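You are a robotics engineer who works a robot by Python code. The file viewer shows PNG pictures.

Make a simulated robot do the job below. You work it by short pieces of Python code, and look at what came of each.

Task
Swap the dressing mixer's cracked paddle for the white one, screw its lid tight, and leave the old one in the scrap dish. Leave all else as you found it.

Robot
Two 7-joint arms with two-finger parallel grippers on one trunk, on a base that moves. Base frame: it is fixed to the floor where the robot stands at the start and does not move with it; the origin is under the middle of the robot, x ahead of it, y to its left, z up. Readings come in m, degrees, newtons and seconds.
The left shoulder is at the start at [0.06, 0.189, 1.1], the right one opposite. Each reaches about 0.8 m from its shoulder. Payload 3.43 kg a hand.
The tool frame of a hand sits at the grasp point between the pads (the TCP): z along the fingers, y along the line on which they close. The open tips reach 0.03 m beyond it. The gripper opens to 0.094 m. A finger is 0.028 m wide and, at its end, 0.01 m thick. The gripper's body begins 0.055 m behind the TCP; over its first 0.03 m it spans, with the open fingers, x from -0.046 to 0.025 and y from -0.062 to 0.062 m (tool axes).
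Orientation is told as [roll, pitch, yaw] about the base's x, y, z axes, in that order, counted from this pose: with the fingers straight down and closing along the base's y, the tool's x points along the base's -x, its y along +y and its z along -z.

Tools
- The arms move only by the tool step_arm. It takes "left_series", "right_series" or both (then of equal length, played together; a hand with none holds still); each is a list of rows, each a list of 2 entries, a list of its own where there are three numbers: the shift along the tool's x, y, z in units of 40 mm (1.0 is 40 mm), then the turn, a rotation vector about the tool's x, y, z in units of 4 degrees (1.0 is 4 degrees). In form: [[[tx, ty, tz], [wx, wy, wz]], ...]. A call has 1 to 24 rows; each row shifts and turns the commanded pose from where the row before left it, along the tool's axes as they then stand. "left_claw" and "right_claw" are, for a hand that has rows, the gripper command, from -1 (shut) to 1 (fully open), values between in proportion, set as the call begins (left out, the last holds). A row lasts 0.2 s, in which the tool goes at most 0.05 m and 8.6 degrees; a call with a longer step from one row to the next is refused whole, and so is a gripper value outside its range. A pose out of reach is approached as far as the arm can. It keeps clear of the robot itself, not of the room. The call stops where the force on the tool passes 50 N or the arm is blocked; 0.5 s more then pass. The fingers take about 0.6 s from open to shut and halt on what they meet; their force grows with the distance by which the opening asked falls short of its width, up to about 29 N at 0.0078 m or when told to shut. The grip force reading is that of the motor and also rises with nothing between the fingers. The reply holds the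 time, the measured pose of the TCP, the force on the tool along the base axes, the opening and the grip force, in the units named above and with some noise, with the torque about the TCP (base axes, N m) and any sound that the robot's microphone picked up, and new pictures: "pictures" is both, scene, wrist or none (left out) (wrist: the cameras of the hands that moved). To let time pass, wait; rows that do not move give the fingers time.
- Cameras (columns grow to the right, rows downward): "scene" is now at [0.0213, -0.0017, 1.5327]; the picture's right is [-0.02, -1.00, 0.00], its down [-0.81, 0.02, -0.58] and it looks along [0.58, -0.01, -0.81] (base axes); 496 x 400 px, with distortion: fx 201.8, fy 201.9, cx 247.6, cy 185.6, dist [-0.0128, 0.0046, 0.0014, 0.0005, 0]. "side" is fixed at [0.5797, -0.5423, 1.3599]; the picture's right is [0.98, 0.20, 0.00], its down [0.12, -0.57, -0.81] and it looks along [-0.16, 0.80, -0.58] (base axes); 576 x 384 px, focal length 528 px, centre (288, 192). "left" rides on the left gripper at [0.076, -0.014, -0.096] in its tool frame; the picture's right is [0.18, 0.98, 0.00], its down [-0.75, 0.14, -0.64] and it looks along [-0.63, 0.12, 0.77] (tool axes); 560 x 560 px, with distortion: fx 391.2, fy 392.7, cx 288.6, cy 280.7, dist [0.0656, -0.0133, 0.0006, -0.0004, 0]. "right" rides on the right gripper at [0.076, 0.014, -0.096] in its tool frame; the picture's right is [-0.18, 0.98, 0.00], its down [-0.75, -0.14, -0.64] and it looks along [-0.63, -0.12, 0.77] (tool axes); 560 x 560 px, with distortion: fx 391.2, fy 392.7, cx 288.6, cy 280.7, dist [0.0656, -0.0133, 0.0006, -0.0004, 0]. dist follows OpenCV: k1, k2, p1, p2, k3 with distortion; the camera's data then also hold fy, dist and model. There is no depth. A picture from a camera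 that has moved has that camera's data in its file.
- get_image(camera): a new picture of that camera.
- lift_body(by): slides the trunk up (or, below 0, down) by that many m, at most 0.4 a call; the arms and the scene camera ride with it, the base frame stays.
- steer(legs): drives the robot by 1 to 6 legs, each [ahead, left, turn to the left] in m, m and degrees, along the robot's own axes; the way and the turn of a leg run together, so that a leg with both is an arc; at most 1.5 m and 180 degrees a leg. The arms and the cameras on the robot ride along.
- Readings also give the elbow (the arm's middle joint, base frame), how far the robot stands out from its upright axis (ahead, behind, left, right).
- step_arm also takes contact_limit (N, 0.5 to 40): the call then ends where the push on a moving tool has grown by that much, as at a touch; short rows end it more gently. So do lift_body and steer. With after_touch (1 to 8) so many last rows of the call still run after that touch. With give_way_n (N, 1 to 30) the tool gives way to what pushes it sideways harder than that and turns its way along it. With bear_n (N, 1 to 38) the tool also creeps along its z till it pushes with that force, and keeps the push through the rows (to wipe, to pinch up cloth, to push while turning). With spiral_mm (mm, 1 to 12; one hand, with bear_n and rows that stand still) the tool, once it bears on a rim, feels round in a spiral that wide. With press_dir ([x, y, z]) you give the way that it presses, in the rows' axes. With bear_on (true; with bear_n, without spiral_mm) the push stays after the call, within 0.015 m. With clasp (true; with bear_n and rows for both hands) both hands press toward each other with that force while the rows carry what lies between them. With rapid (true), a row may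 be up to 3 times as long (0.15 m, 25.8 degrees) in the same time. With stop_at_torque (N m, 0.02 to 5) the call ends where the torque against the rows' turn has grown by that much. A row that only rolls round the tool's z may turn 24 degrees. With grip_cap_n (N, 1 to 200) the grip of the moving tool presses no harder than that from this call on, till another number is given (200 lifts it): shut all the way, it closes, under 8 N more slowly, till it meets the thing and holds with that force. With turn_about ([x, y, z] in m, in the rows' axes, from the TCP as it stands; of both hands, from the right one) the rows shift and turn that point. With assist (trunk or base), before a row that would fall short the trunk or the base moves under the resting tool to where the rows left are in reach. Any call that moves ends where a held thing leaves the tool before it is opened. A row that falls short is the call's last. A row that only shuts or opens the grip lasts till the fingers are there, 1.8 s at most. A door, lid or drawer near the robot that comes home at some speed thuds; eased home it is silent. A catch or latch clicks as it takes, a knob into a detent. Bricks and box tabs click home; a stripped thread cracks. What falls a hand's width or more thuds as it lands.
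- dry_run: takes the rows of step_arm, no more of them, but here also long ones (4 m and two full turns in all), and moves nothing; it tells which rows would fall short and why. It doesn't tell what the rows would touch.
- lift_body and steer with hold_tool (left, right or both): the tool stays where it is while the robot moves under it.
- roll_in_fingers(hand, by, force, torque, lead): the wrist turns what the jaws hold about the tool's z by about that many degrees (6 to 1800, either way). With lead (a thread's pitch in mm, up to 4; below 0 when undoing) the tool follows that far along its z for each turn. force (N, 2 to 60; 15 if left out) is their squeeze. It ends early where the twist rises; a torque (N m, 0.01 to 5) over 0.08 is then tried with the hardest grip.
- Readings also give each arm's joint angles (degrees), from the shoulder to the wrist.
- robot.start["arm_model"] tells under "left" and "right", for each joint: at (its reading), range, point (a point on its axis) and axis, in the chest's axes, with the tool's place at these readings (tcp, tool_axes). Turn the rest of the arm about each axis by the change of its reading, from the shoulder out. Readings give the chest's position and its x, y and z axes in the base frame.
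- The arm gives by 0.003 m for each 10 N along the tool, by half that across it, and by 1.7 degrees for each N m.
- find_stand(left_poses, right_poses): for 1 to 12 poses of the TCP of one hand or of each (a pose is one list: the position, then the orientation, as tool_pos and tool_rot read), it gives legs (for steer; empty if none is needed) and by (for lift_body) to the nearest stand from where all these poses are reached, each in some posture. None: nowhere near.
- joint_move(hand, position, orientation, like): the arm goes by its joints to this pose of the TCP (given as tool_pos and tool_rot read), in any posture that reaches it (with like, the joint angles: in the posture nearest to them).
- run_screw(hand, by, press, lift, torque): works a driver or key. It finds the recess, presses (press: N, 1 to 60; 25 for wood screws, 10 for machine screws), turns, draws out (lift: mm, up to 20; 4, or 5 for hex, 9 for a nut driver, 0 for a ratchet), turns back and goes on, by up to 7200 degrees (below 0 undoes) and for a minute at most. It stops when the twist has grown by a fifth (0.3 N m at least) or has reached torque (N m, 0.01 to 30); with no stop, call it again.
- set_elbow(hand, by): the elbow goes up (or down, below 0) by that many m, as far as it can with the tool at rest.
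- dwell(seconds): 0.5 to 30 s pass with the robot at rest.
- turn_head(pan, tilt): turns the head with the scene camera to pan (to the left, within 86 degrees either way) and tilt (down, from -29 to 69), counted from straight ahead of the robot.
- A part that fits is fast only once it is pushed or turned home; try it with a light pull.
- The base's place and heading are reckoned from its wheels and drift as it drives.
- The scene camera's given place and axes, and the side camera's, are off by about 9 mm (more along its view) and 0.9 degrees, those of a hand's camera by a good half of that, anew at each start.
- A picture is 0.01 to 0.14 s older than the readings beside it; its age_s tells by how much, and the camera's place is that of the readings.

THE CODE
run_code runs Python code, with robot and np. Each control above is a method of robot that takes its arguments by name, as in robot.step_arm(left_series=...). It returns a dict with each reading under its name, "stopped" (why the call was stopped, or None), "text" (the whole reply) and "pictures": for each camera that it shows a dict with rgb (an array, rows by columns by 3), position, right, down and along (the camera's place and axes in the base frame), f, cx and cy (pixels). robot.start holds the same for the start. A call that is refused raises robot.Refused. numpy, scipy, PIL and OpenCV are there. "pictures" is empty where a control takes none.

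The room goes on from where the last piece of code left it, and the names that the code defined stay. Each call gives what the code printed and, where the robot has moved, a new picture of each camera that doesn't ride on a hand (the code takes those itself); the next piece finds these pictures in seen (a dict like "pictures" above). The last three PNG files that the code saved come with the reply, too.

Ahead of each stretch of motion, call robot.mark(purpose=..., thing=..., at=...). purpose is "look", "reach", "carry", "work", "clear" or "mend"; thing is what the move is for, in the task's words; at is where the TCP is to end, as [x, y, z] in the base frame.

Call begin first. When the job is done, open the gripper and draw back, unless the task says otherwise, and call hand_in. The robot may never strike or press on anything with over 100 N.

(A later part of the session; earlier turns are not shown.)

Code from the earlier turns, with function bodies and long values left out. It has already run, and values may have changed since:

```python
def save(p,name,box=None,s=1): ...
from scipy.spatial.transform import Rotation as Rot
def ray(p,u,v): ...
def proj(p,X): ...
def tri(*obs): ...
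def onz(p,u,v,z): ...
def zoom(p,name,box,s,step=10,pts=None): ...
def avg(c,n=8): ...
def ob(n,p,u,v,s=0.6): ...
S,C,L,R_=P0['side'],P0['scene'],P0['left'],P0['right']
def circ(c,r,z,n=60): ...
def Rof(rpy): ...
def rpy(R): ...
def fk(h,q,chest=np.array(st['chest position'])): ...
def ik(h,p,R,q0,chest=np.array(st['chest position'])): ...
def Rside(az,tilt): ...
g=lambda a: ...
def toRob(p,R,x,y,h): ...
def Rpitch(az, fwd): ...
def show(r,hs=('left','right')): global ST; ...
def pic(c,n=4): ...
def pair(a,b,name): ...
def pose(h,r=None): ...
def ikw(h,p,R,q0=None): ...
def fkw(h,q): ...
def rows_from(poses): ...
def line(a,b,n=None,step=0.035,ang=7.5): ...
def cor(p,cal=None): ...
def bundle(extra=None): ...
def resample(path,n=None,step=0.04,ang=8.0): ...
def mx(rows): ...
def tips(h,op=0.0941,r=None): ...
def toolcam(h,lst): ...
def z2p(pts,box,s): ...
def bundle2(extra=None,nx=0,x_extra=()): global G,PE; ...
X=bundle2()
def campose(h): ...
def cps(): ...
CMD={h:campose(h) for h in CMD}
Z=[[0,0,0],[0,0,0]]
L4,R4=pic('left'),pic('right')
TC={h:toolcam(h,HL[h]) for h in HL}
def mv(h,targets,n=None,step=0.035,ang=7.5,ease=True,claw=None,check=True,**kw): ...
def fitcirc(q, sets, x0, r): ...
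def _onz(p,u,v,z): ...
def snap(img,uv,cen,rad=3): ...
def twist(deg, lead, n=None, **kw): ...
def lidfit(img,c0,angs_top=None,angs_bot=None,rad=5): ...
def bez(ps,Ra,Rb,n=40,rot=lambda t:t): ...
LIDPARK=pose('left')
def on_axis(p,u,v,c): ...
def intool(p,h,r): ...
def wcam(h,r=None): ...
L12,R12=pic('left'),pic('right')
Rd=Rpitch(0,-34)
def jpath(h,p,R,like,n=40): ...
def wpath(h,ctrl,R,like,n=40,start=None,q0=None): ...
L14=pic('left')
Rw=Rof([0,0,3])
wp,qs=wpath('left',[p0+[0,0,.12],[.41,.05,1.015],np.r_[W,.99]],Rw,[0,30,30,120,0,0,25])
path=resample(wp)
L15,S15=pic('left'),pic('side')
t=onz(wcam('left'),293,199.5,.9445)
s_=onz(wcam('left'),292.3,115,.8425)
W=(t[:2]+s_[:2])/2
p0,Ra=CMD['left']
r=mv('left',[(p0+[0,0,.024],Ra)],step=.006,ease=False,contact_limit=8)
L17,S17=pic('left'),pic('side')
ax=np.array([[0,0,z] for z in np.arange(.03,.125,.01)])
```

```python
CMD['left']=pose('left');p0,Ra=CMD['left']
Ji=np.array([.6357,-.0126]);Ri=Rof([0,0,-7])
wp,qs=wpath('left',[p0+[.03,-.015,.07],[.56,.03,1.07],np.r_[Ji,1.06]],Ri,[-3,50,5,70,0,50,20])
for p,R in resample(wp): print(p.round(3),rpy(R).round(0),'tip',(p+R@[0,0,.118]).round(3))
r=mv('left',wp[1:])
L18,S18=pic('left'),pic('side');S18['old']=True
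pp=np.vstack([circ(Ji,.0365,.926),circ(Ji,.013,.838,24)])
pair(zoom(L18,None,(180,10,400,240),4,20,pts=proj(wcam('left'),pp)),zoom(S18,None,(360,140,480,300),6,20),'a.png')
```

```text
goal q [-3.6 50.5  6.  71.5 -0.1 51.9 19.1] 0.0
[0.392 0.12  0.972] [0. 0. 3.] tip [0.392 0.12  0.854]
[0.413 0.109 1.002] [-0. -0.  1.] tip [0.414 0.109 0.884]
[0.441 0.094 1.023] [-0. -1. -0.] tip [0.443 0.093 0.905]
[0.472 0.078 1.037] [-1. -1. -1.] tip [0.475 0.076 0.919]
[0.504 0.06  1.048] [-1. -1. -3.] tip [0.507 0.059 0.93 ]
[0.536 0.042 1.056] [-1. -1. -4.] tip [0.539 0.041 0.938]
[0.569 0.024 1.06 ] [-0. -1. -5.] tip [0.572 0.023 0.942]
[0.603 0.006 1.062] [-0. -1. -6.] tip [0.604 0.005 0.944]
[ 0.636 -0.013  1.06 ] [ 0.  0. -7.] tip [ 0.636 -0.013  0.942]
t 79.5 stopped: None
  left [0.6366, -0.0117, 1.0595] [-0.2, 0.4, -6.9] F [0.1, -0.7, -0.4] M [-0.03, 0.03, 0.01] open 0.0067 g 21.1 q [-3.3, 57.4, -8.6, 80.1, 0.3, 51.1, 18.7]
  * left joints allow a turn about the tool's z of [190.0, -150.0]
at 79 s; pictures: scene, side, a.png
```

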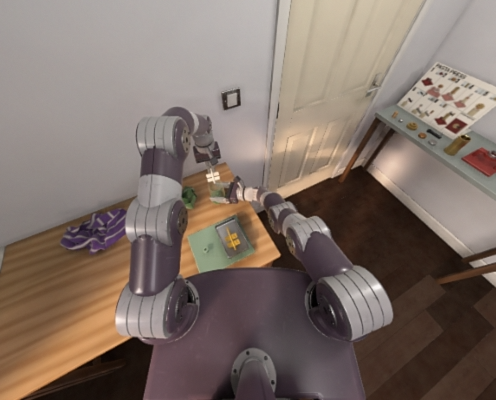

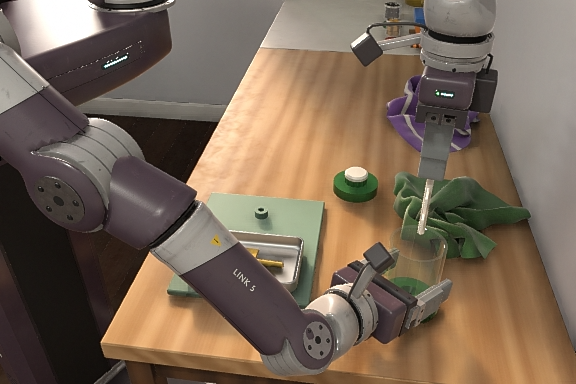

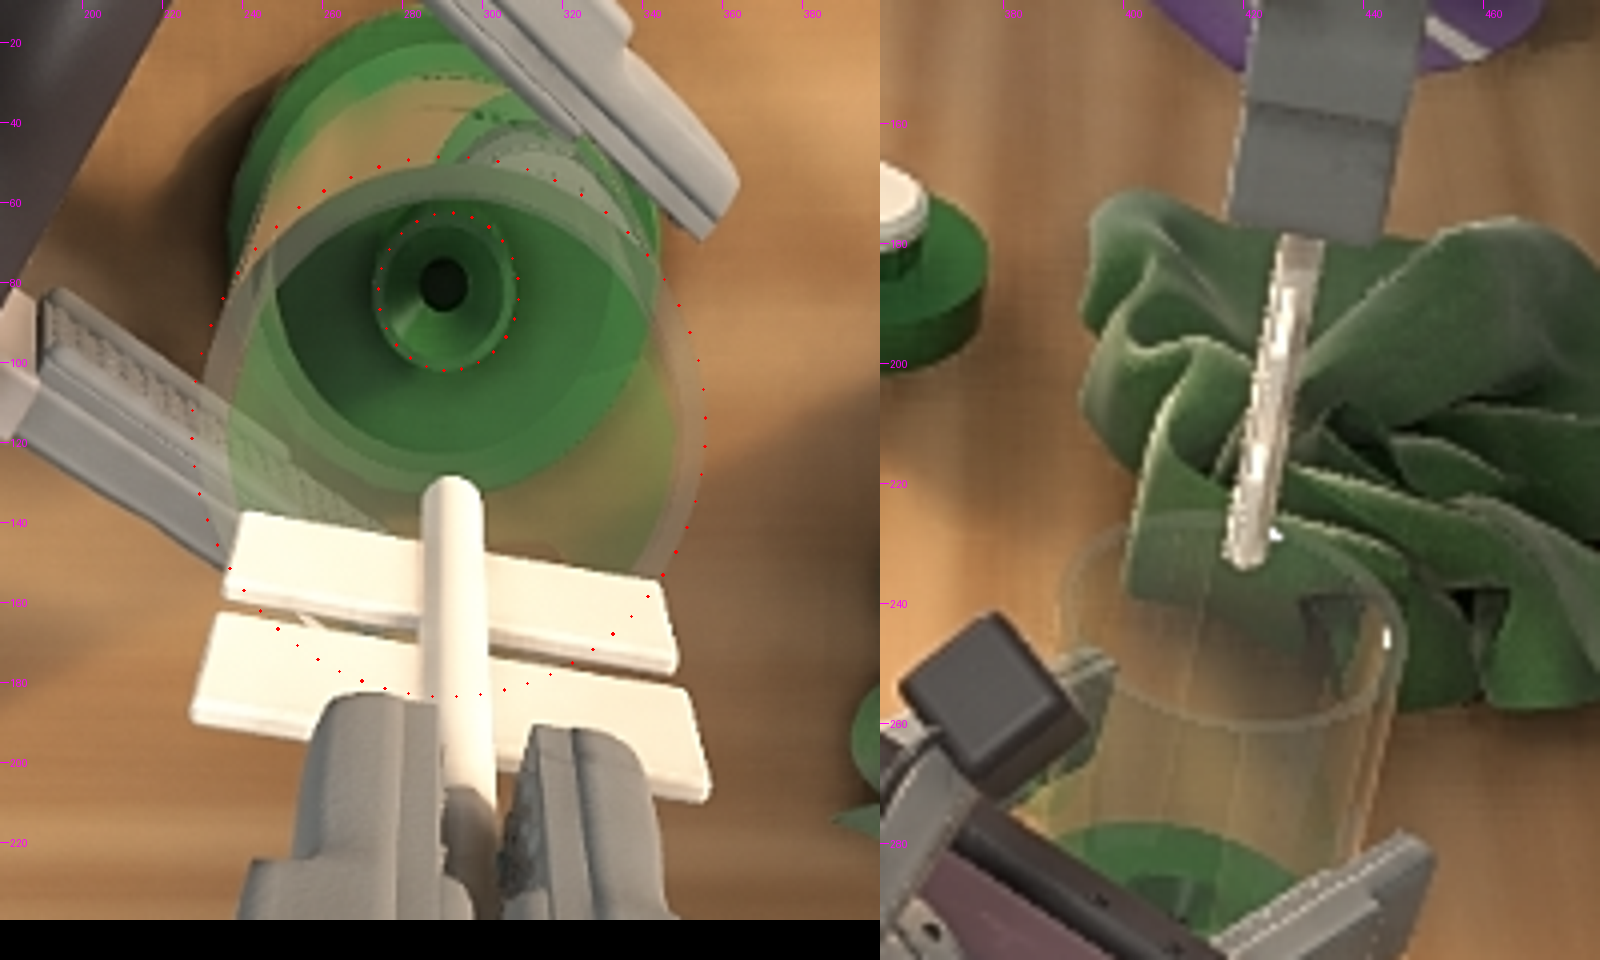

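```python
Ji=np.array([.636,-.013]);CMD['left']=pose('left')
r=mv('left',[(np.r_[Ji,1.04],Ri),(np.r_[Ji,.960],Ri)],step=.02)
L19,R19=pic('left'),pic('right')
pair(zoom(L19,None,(230,70,360,200),6,20,pts=proj(cor(TC['left']),[[0,0,z] for z in (.118,.122,.128)])),zoom(R19,None,(240,220,380,350),6,20),'a.png')
zoom(R12,'b.png',(240,220,380,350),5,20)
```

```text
t 81.0 stopped: None
  left [0.6375, -0.0125, 0.9608] [0.1, -0.3, -6.9] F [0.6, -0.3, -0.2] M [0.02, -0.02, -0.01] open 0.0067 g 20.3 q [-3.6, 67.3, -4.2, 75.8, -0.4, 40.8, 19.4]
  * left joints allow a turn about the tool's z of [190.0, -150.0]
at 81 s; pictures: scene, side, a.png, b.png
```

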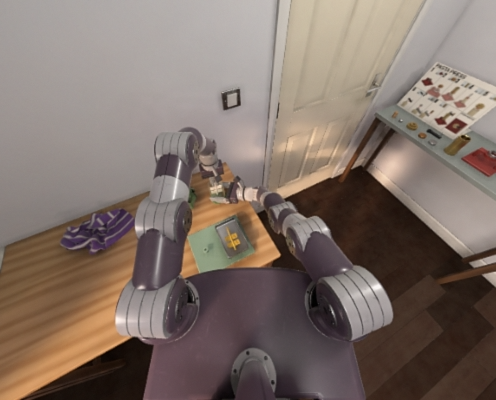

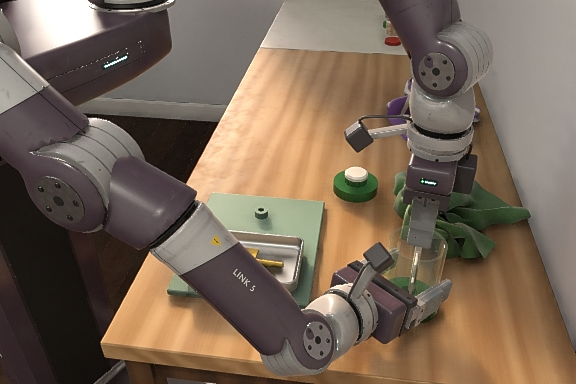

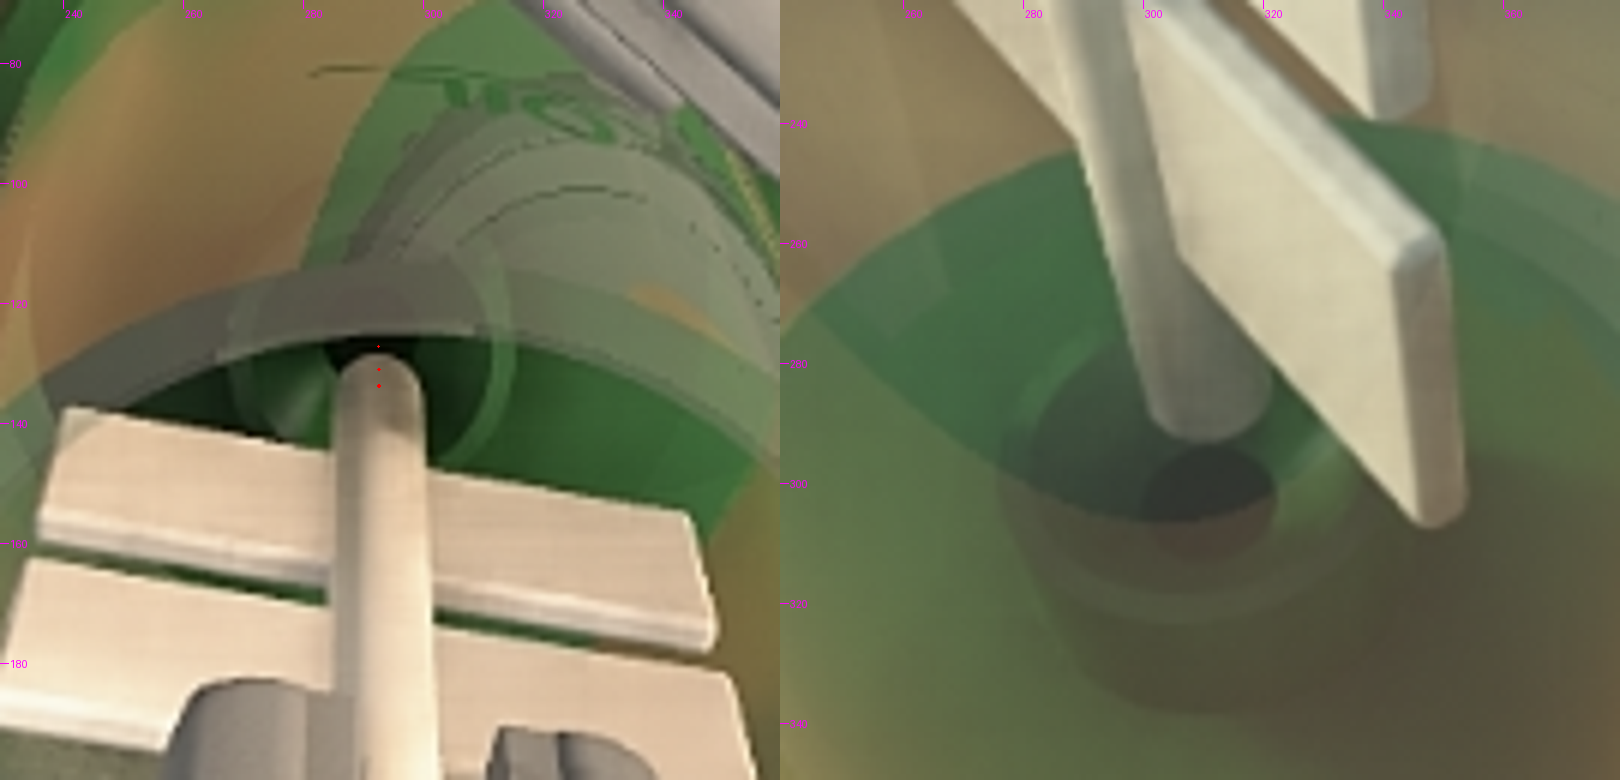

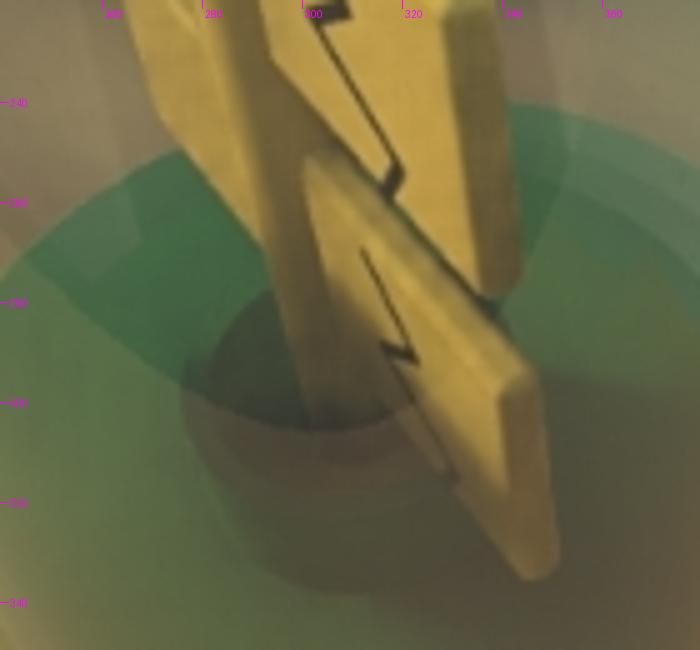

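```python
ql,qr=wcam('left'),wcam('right')
tp_,e1=tri((ql,292.8,135),(qr,311,284));ho,e2=tri((ql,291.3,125),(qr,311,303));print(tp_,e1,ho,e2,ho-tp_)
d=(ho-tp_)[:2];assert np.linalg.norm(d)<.004
CMD['left']=pose('left');p0,Ra=CMD['left'];xy=p0[:2]+d
robot.mark(purpose='work',thing='white paddle',at=[*xy,.945])
path=[CMD['left']]+[(np.r_[xy,z],Ra) for z in (.958,.955,.952,.949,.947,.945,.943,.941,.939)]
r=robot.step_arm(left_series=rows_from(path),contact_limit=7);show(r)
L20,R20=pic('left'),pic('right')
pair(zoom(R12,None,(200,100,380,350),4,20),zoom(R20,None,(200,100,380,350),4,20),'a.png')
zoom(L20,'b.png',(170,60,420,340),3,20)
```

```text
[ 0.6392 -0.0122  0.8408] [0.0003, 0.0003] [ 0.637  -0.0132  0.8313] [0.0005, 0.0005] [-0.0022 -0.001  -0.0095]
t 83.1 stopped: stopped in row 8 (left hand): the force on the tool changed by as much as was asked; the commanded pose now lies on the row's line, as far along as the tool got
  left [0.6351, -0.0138, 0.9468] [0.1, -0.3, -6.9] F [-1.5, 0.1, 2.0] M [0.01, 0.0, 0.0] open 0.0067 g 20.4 q [-3.8, 68.8, -3.6, 75.0, -0.4, 39.5, 19.7]
  right [0.6297, -0.0218, 0.8683] [2.4, 78.0, -122.7] F [0.4, -0.8, -0.7] M [-0.04, -0.01, -0.01] open 0.0734 g 28.4 q [-17.0, 109.1, 11.7, 15.4, -76.4, -61.0, -137.1]
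  * left joints allow a turn about the tool's z of [190.0, -150.0]
  * stopped in row 8 (left hand) the force on the tool changed by as much as was asked; the commanded pose now lies on the row's line, as far along as the tool got
at 83 s; pictures: scene, side, a.png, b.png
```

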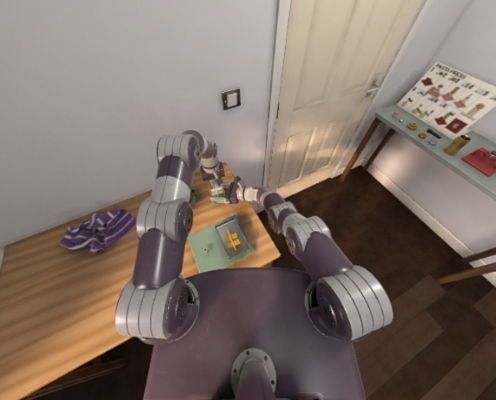

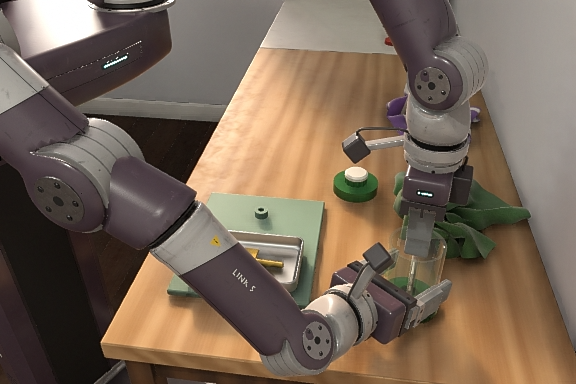

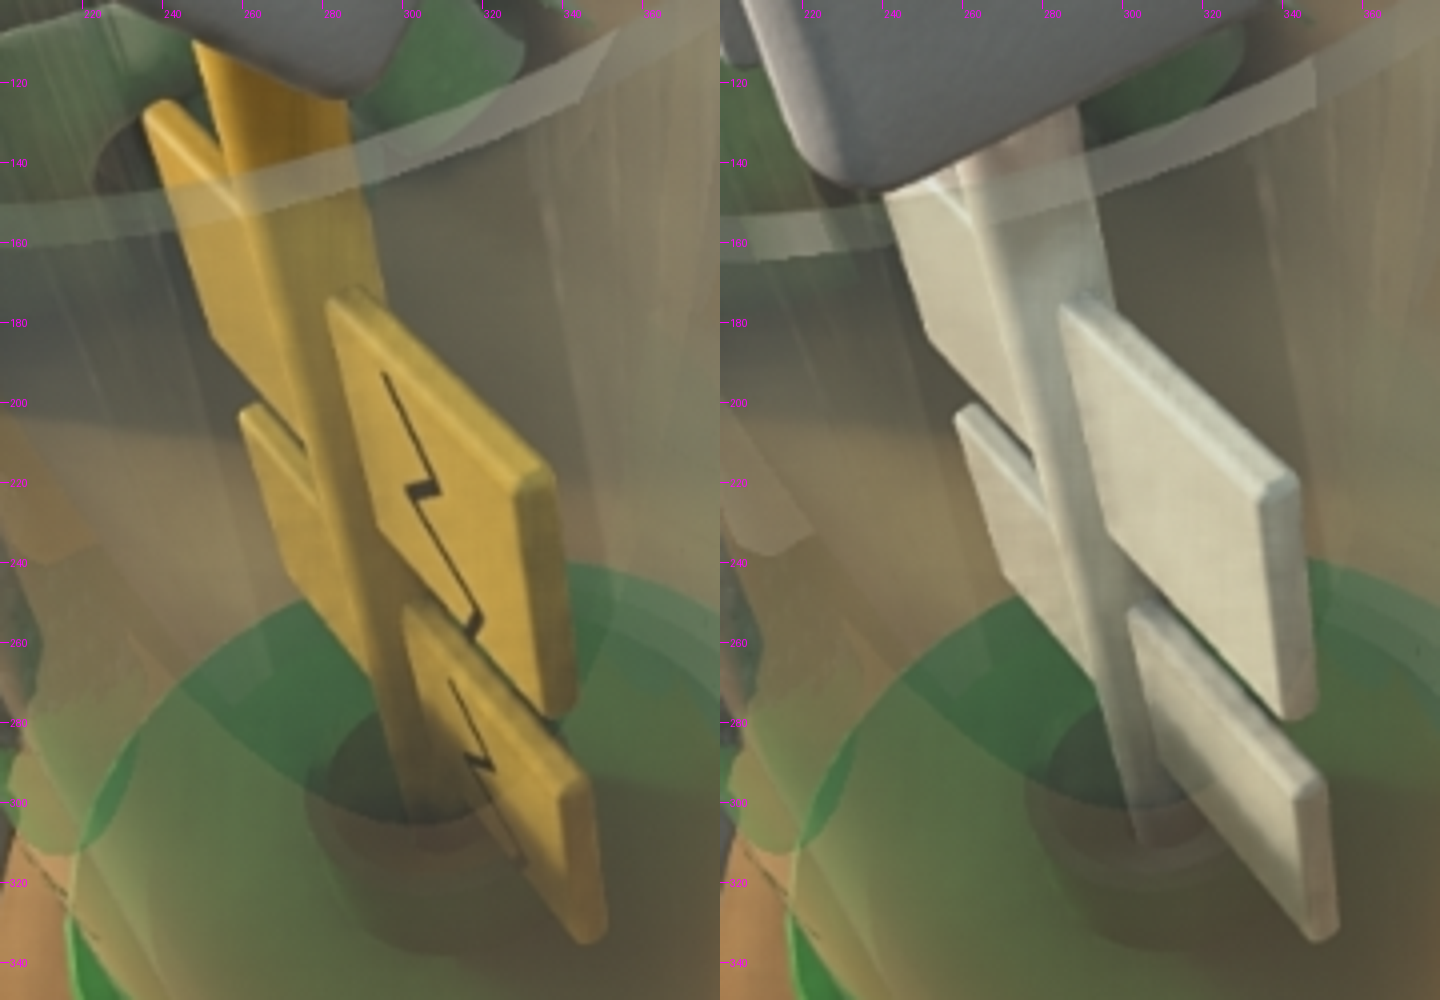

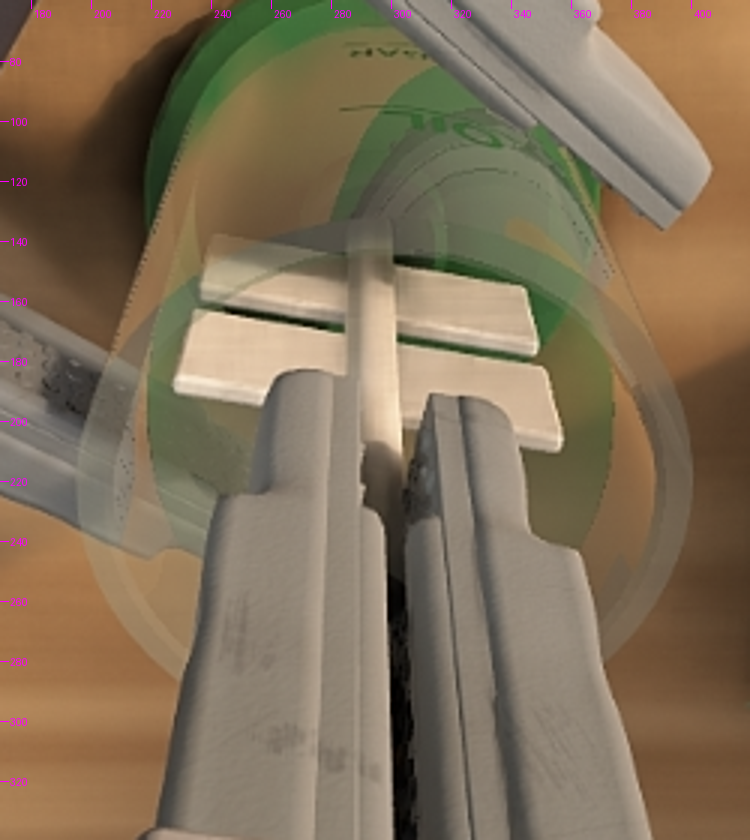

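```python
CMD['left']=pose('left');p0,Ra=CMD['left'];up=p0+[0,0,.045]
robot.mark(purpose='clear',thing='white paddle',at=up.tolist())
r=robot.step_arm(left_series=[Z],left_claw=-.5);show(r,['left'])
r=mv('left',[(up,Ra)],step=.023,ease=False)
L21,R21=pic('left'),pic('right')
pair(zoom(L21,None,(170,40,420,320),3,20,pts=proj(wcam('left'),np.vstack([circ(Ji,.0365,.926),circ(Ji,.004,.942,12)]))),zoom(R21,None,(60,0,480,400),2.1,20),'a.png')
CMD['left']=pose('left');p0,Ra=CMD['left']
lc=LIDPARK[0]+LIDPARK[1]@[.0009,-.0002,0];print(lc)
pre=lc+[0,0,.055]
ps=[p for p,_ in bez([p0,p0+[-.02,.06,.03],pre+[0,0,.09],pre],Ra,Ra,48)]
tg=[(p,Rof([0,0,-7+179*t])) for p,t in zip(ps,np.linspace(0,1,49)[1:])]
robot.mark(purpose='reach',thing='mixer lid',at=lc.tolist())
r=mv('left',tg,n=22,claw=1,grip_cap_n=200)
L22=pic('left');c0=pose('left')[1].T@(lc-[0,0,.0135]-pose('left')[0]);c,e=lidfit(L22['rgb'],c0,angs_top=np.arange(0,360,20),angs_bot=[-25,0,25],rad=6);print(c0,c,e)
zoom(L22,'b.png',(130,20,470,320),3,20,pts=proj(cor(TC['left']),circ(c,.0391,c[2])))
```

```text
t 83.7 stopped: None
  left [0.6351, -0.0144, 0.9471] [0.1, -0.2, -6.9] F [0.7, -0.8, 0.5] M [0.02, 0.01, -0.06] open 0.0235 g 0.1 q [-3.8, 68.8, -3.5, 75.1, -0.4, 39.5, 19.7]
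  * left_mean force [-0.05, 0.21, 0.3]
  * right_mean force [0.22, -0.71, 0.22]
  * left joints allow a turn about the tool's z of [190.0, -150.0]
t 84.5 stopped: None
  left [0.6353, -0.0134, 0.9911] [0.0, -0.4, -6.9] F [-0.1, 0.7, -0.2] M [0.02, -0.01, -0.03] open 0.0235 g 0.1 q [-3.7, 62.9, -4.2, 78.1, -0.3, 42.8, 19.5]
  * left joints allow a turn about the tool's z of [190.0, -150.0]
[0.5347 0.2398 0.8548]
t 89.3 stopped: None
  left [0.5357, 0.2403, 0.9099] [0.0, -0.2, 171.9] F [0.3, 0.1, 0.3] M [0.02, -0.02, -0.04] open 0.0939 g 0.0 q [27.4, 51.0, 15.1, 105.3, 0.0, 8.6, 167.0]
  * left joints allow a turn about the tool's z of [340.0, -10.0]
[-0.0007  0.0007  0.0686] [0.0013 0.0003 0.0696] 0.13
at 89 s; pictures: scene, side, a.png, b.png
```

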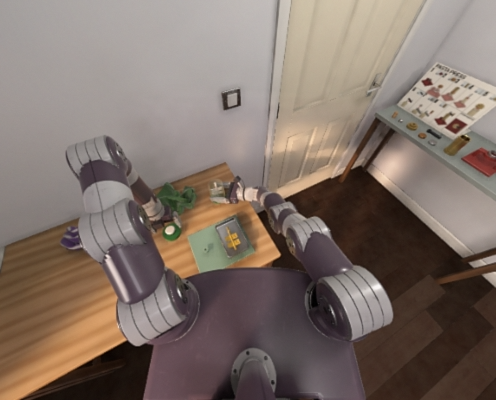

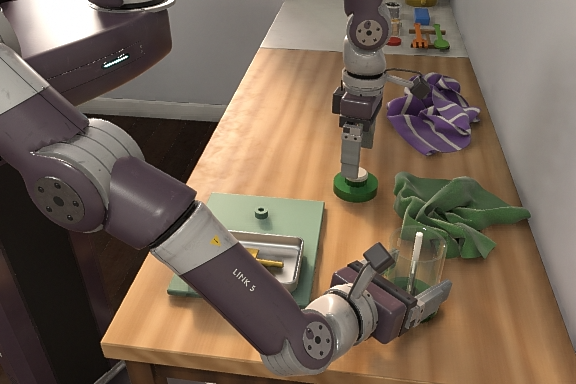

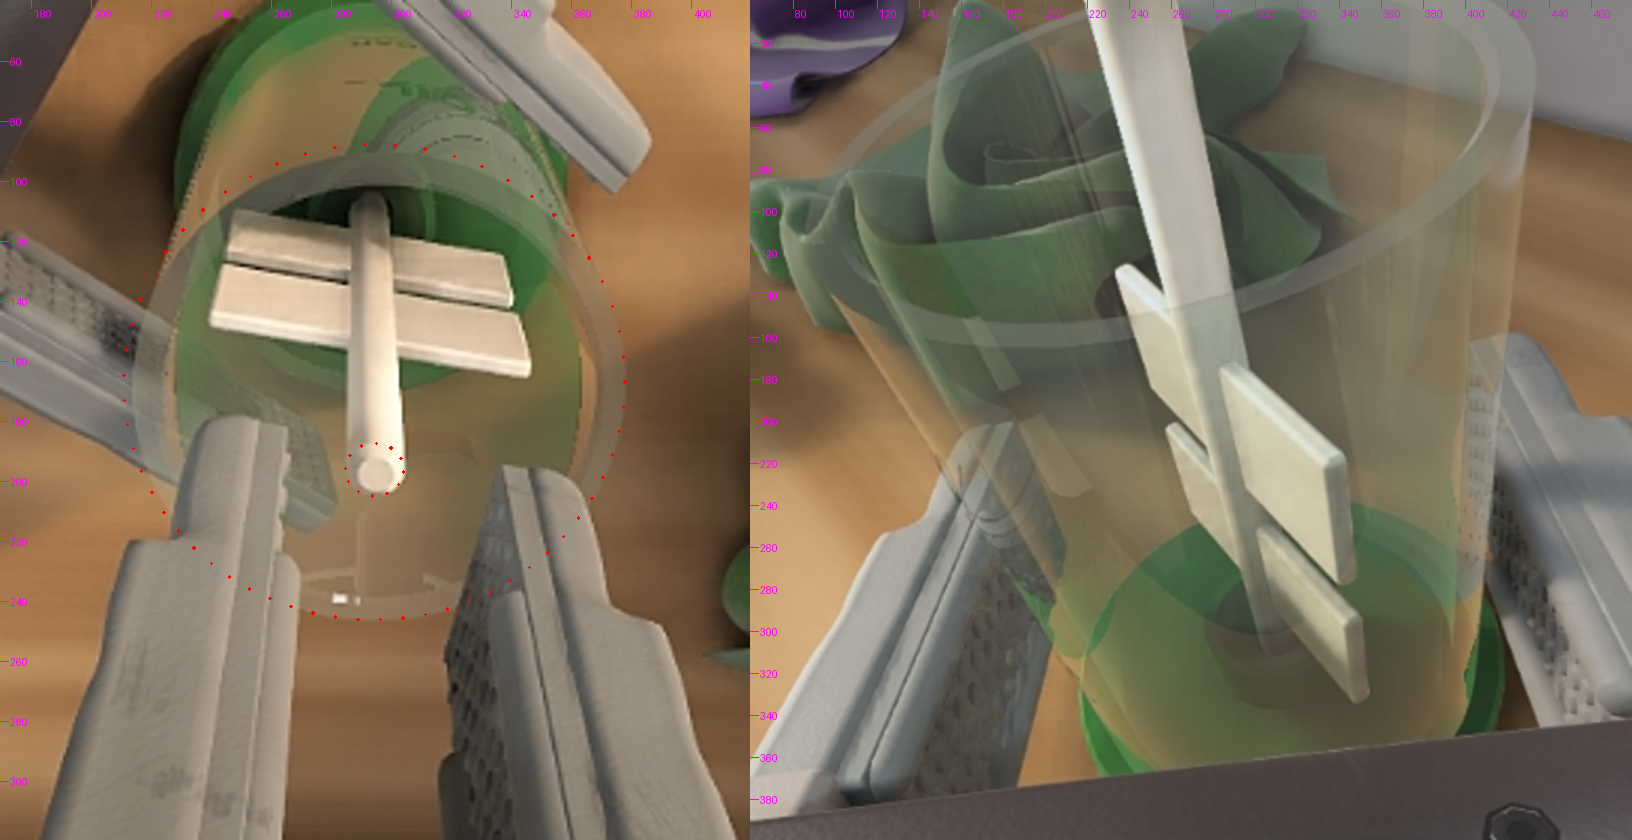

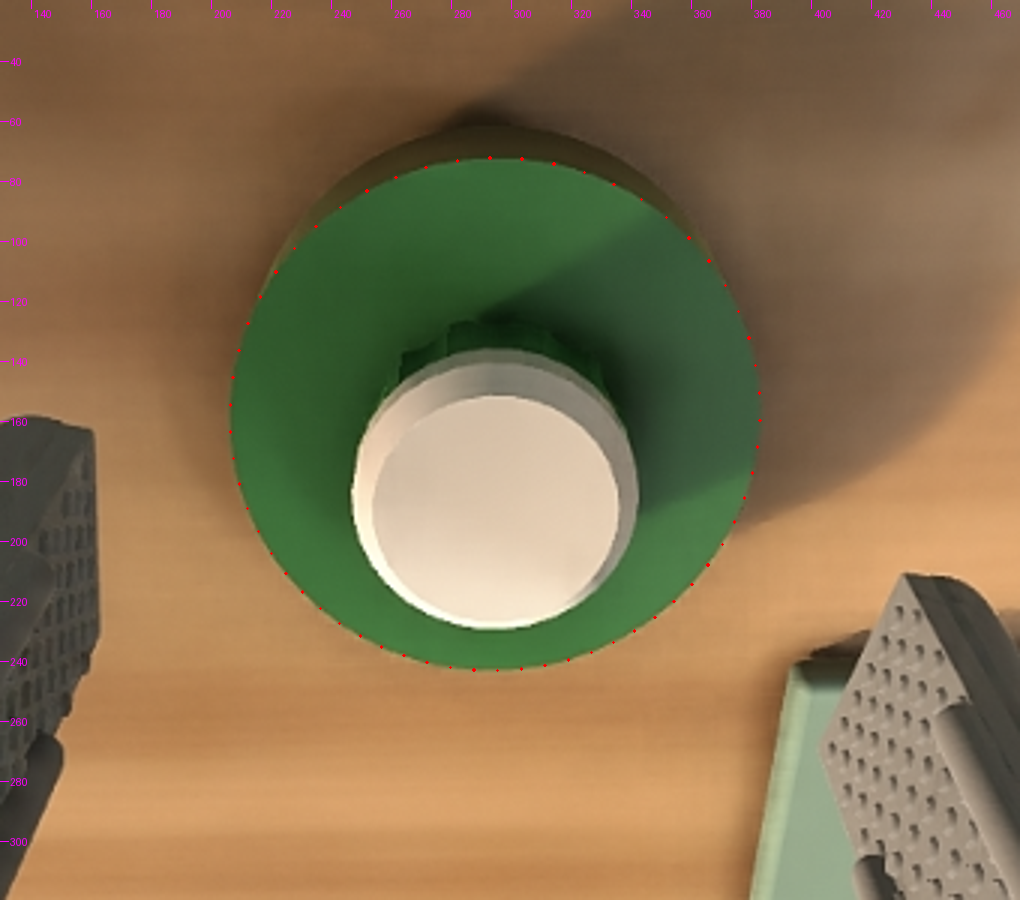

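```python
CMD['left']=pose('left');p0,Ra=CMD['left']
pt=p0+Ra@(c-[.0009,-.0002,.0143]);print(pt)
Rl=Rof([0,0,172])
r=mv('left',[(pt+[0,0,.015],Rl),(pt,Rl)],step=.02)
c2,e=lidfit(pic('left')['rgb'],[.0009,0,.014]);print(c2,e)
dd=c2-[.0009,-.0002,.0138];assert np.abs(dd).max()<.004
r=robot.step_arm(left_series=[[(dd/.04).tolist(),[0,0,0]],Z,Z],left_claw=-1);show(r,['left'])
assert r['left_grasp_force']>25 and r['left_opening']>.075
CMD['left']=pose('left');p0,Ra=CMD['left']
Rs=Rot.from_euler('z',-31,degrees=True).as_matrix()@Ra
Js=np.array([.636,-.0127])
robot.mark(purpose='carry',thing='mixer lid',at=[*Js,.956])
tg=bez([p0,p0+[0,0,.15],[.59,.07,1.02],np.r_[Js,.992]],Ra,Rs)
for p,R in resample([CMD['left']]+tg): print(p.round(3))
r=mv('left',tg,step=.036)
L23,R23=pic('left'),pic('right');c3,e=lidfit(L23['rgb'],[.0009,0,.014]);print(c3,e)
pair(zoom(L23,None,(170,10,420,330),3,20,pts=proj(wcam('left'),np.vstack([circ(Js,.036,.926),circ(Js,.0403,.822)]))),zoom(R23,None,(60,0,480,400),2.1,20),'a.png')
```

```text
[0.5358 0.2398 0.8546]
t 90.4 stopped: None
  left [0.5337, 0.2406, 0.8533] [0.0, -0.2, 171.8] F [-0.1, -0.3, -0.7] M [0.03, -0.01, 0.04] open 0.0939 g 0.1 q [27.2, 60.2, 16.9, 98.4, -0.2, 4.6, 167.2]
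  * left joints allow a turn about the tool's z of [350.0, -10.0]
[ 0.0021 -0.0009  0.0145] 0.11
t 91.4 stopped: None
  left [0.5359, 0.24, 0.8544] [0.3, 0.1, 171.9] F [-0.1, -0.1, 0.8] M [0.0, -0.06, 0.0] open 0.0781 g 29.0 q [27.4, 60.2, 16.9, 98.2, 2.6, 4.5, 164.4]
  * left_mean force [-0.64, 0.17, 0.58]
  * right_mean force [-0.31, 0.14, 0.34]
  * left joints allow a turn about the tool's z of [340.0, -10.0]
[0.536 0.24  0.854]
[0.537 0.236 0.894]
[0.542 0.221 0.93 ]
[0.55  0.197 0.96 ]
[0.561 0.165 0.981]
[0.574 0.131 0.994]
[0.588 0.094 1.002]
[0.603 0.058 1.003]
[0.619 0.022 1.   ]
[ 0.636 -0.013  0.992]
t 94.1 stopped: None
  left [0.6357, -0.0149, 0.9913] [0.0, -0.2, 140.9] F [0.4, -0.7, -1.0] M [-0.02, 0.02, 0.03] open 0.078 g 29.7 q [-3.8, 60.8, 1.0, 74.2, -0.1, 44.0, 167.2]
  * left joints allow a turn about the tool's z of [340.0, 0.0]
[ 0.0013 -0.0001  0.0132] 0.78
at 94 s; pictures: scene, side, a.png
```

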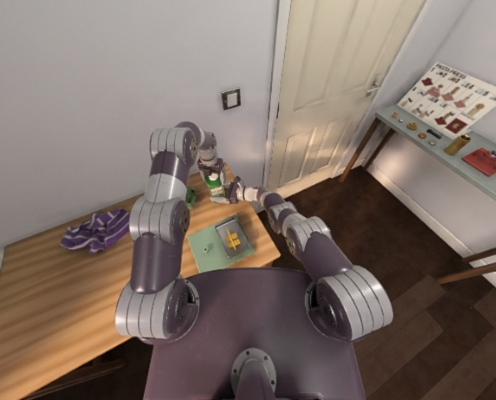

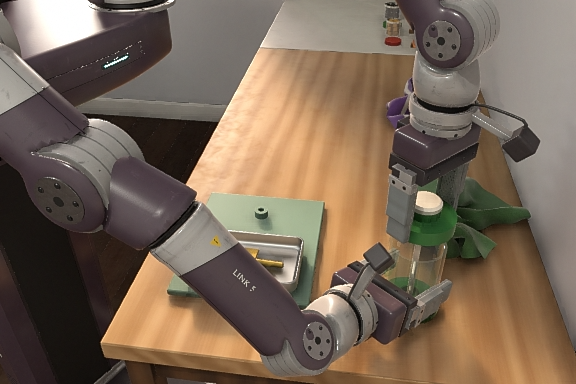

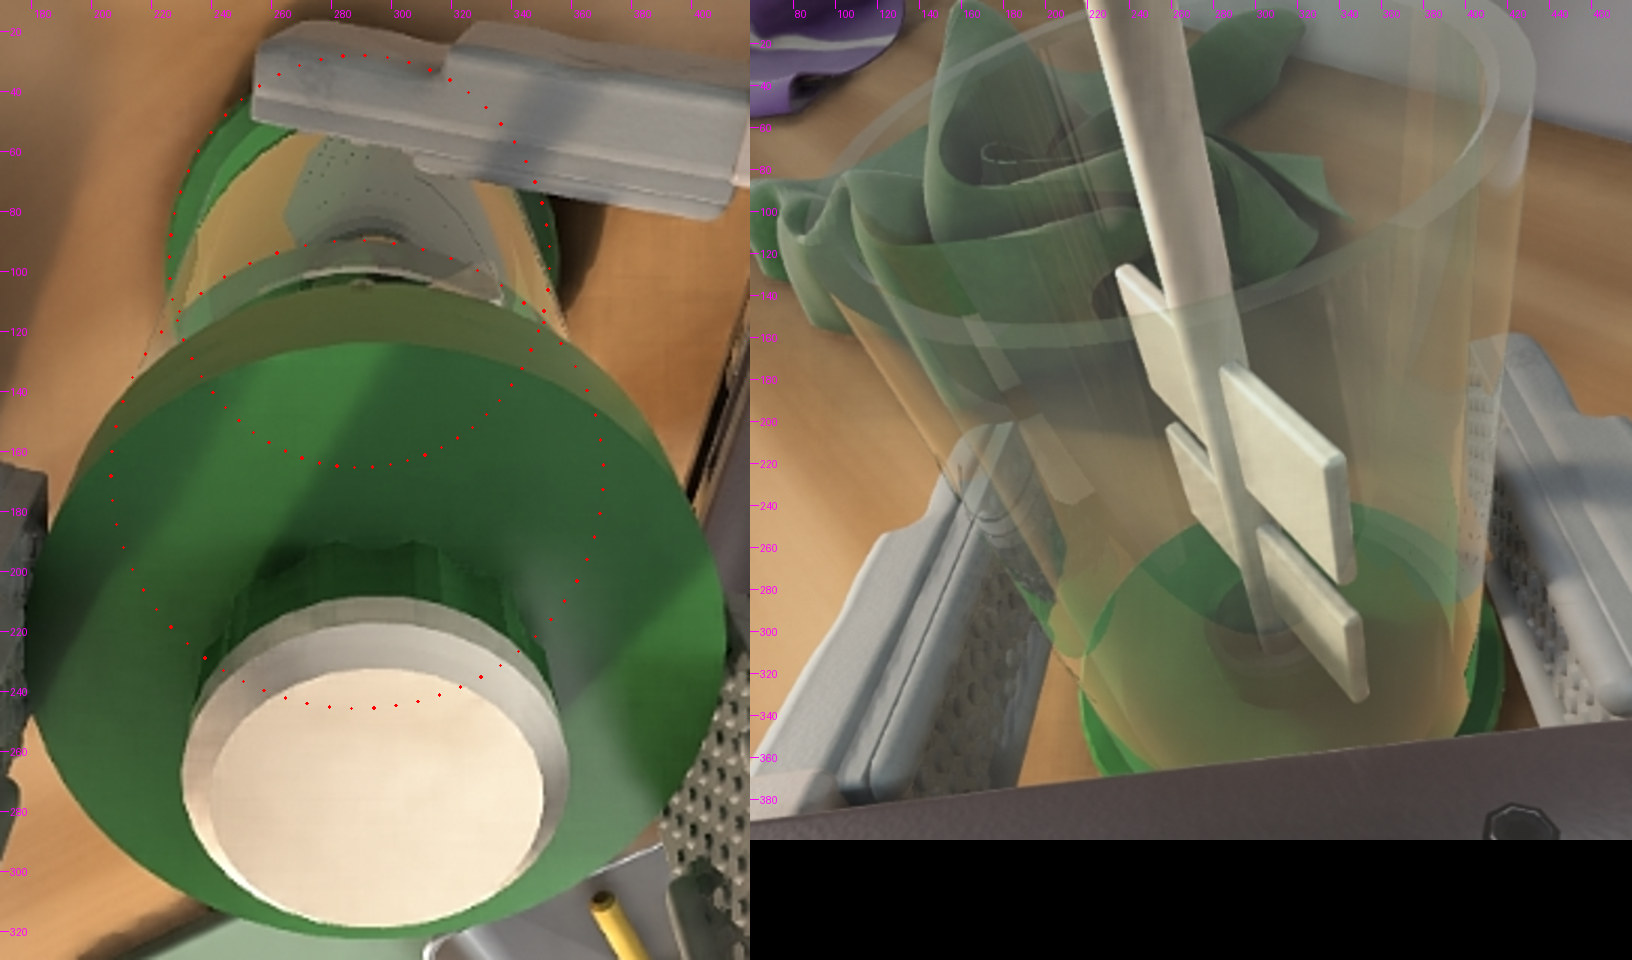

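```python
CMD['left']=pose('left');p0,Ra=CMD['left'];xy=(p0+Ra@[-.0015,-.001,0])[:2];print(xy)
Rs=Rof([0,0,140.9])
r=mv('left',[(np.r_[xy,.984],Rs),(np.r_[xy,.962],Rs)],step=.005,ease=False,contact_limit=4)
R24=pic('right');L24=pic('left')
qr=wcam('right')
def lidfitR(img,c0,at,ab,rad=9):
    c=np.array(c0,float);at=np.radians(at);ab=np.radians(ab)
    for it in range(4):
        P_=lambda a,z:proj(qr,np.stack([c[0]+.0391*np.cos(a),c[1]+.0391*np.sin(a),np.full(len(a),z)],1))
        sets=[(-.018,snap(img,P_(ab,c[2]-.018),proj(qr,c-[0,0,.018])[0],rad))]
        if len(at): sets.append((0,snap(img,P_(at,c[2]),proj(qr,c)[0],rad)))
        c,e=fitcirc(qr,sets,c,.0391);rad=max(3,rad-3)
    return c,e
cT,e=lidfitR(R4['rgb'],[.6365,-.0125,.9335],np.arange(170,300,12),np.arange(185,285,12));print('tight',cT,e)
pair(zoom(R4,None,(0,0,500,300),1.8,20,pts=proj(qr,np.vstack([circ(cT,.0391,cT[2]),circ(cT,.0391,cT[2]-.018)]))),zoom(R24,None,(0,0,500,300),1.8,20,pts=proj(qr,np.vstack([circ(cT,.0391,cT[2]+.014),circ(cT,.0391,cT[2]-.004)]))),'a.png')
```

```text
[ 0.6352 -0.0132]
t 95.8 stopped: None
  left [0.6353, -0.0115, 0.9618] [0.0, 0.2, 141.0] F [-0.5, 0.7, 0.0] M [0.01, 0.0, 0.0] open 0.078 g 29.2 q [-3.4, 63.9, 2.2, 72.8, 0.0, 40.7, 166.9]
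  * left joints allow a turn about the tool's z of [340.0, 0.0]
tight [ 0.6349 -0.0151  0.9344] 0.34
at 96 s; pictures: scene, side, a.png
```

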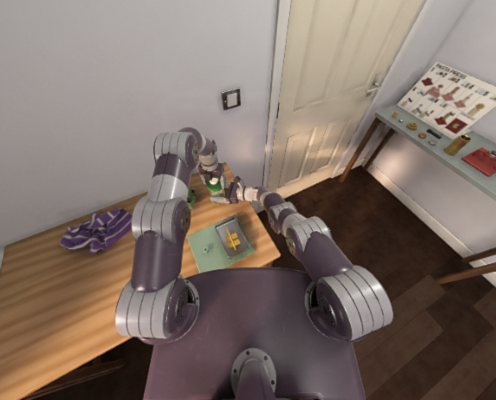

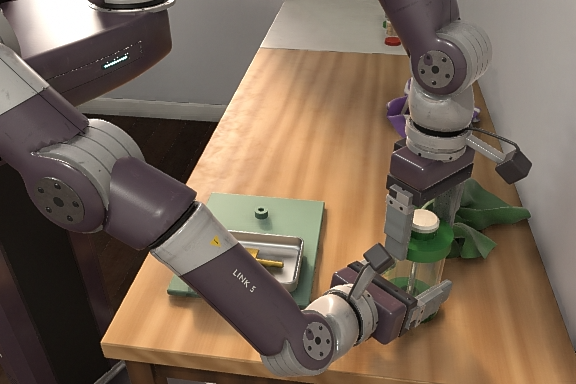

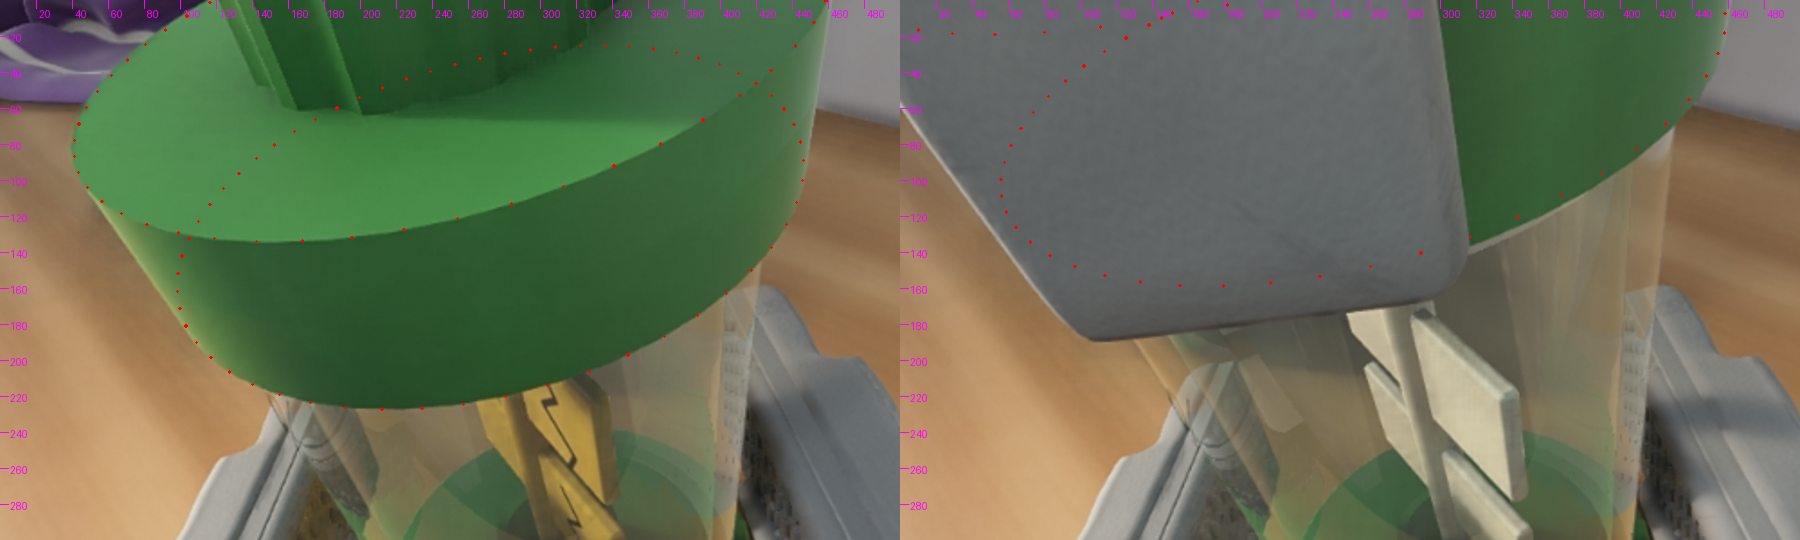

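```python
CMD['left']=pose('left');p0,Ra=CMD['left']
robot.mark(purpose='work',thing='mixer lid',at=[.6355,-.0125,.948])
path=[CMD['left']]+[(np.r_[p0[:2]+[.0002,-.0005],z],Ra) for z in np.arange(.960,.9485,-.0015)]
r=robot.step_arm(left_series=rows_from(path),contact_limit=5);show(r)
R25=pic('right');L25=pic('left');print(lidfit(L25['rgb'],[.0009,0,.014]))
def ring(dz): return proj(qr,np.vstack([circ(cT,.0391,cT[2]+dz),circ(cT,.0391,cT[2]-.018+dz)]))
zoom(R25,'a.png',(0,0,500,380),2,20,pts=ring(.007))
```

```text
t 97.6 stopped: stopped in row 6 (left hand): the force on the tool changed by as much as was asked; the commanded pose now lies on the row's line, as far along as the tool got
  left [0.6357, -0.0139, 0.954] [0.2, 0.0, 140.9] F [-1.3, -0.6, 0.7] M [-0.1, 0.12, -0.03] open 0.078 g 29.1 q [-3.4, 64.7, 2.3, 72.2, 0.3, 40.5, 166.6]
  right [0.6298, -0.0212, 0.8672] [1.4, 77.9, -123.4] F [2.5, 0.8, -0.5] M [0.04, 0.12, 0.0] open 0.0734 g 28.6 q [-17.0, 109.4, 11.1, 15.4, -76.6, -61.0, -136.7]
  * left joints allow a turn about the tool's z of [340.0, 0.0]
  * stopped in row 6 (left hand) the force on the tool changed by as much as was asked; the commanded pose now lies on the row's line, as far along as the tool got
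(array([ 0.0012, -0.0001,  0.0132]), np.float64(1.09))
at 98 s; pictures: scene, side, a.png
```

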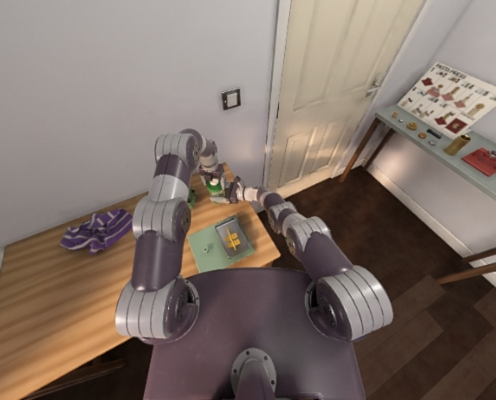

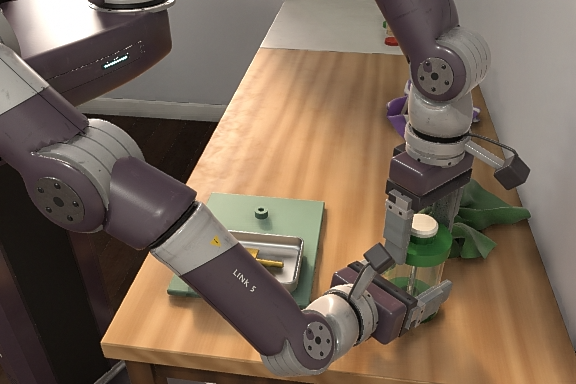

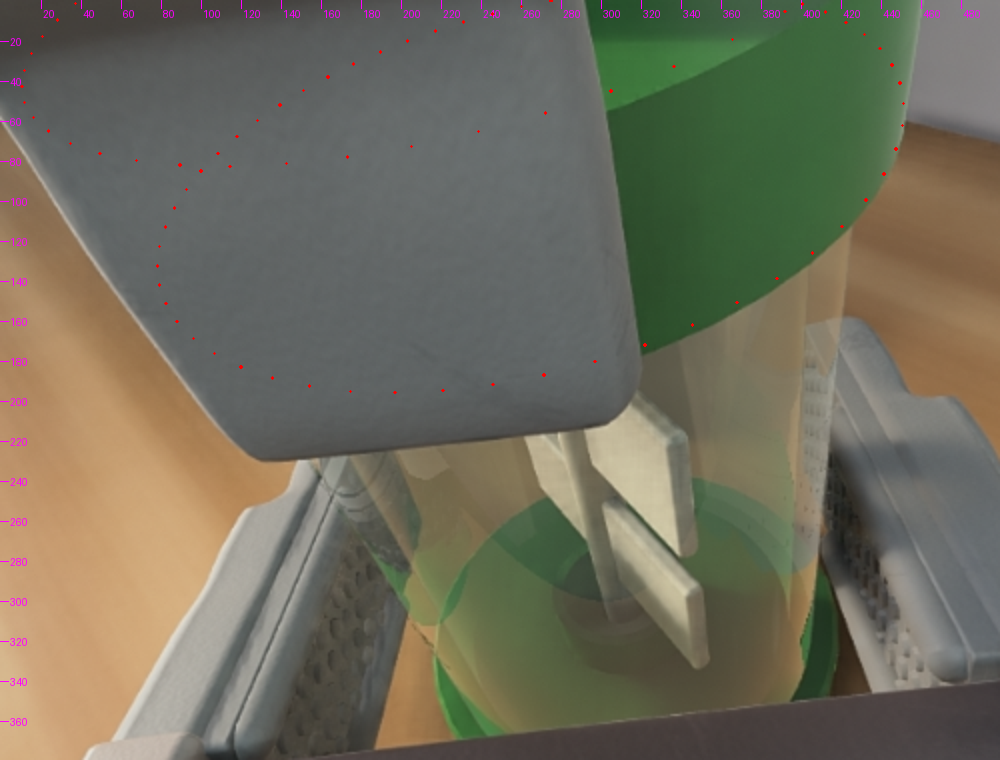

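```python
r=robot.step_arm(left_series=[[[0,0,0],[0,0,13.3/4]]]*24,bear_n=4,stop_at_torque=0.6);show(r)
R26=pic('right');print(cT,lidfitR(R26['rgb'],cT+[0,0,.0025],np.arange(170,250,10),np.arange(185,240,10)))
zoom(R26,'a.png',(0,0,500,380),2,20,pts=ring(.0025))
```

```text
t 102.8 stopped: None
  left [0.635, -0.0132, 0.9507] [0.4, 0.0, -178.3] F [-1.2, -1.5, 0.1] M [-0.01, 0.1, 0.06] open 0.078 g 29.3 q [-3.4, 62.7, 7.8, 68.6, 0.4, 40.7, -152.8]
  right [0.6295, -0.0212, 0.8673] [2.0, 78.0, -122.9] F [0.7, 0.3, -0.5] M [-0.03, 0.03, -0.05] open 0.0734 g 28.6 q [-17.0, 109.2, 11.4, 15.4, -76.5, -61.0, -137.0]
  * left joints allow a turn about the tool's z of [20.0, -320.0]
[ 0.6349 -0.0151  0.9344] (array([ 0.6349, -0.0146,  0.9368]), np.float64(0.1))
at 103 s; pictures: scene, side, a.png
```

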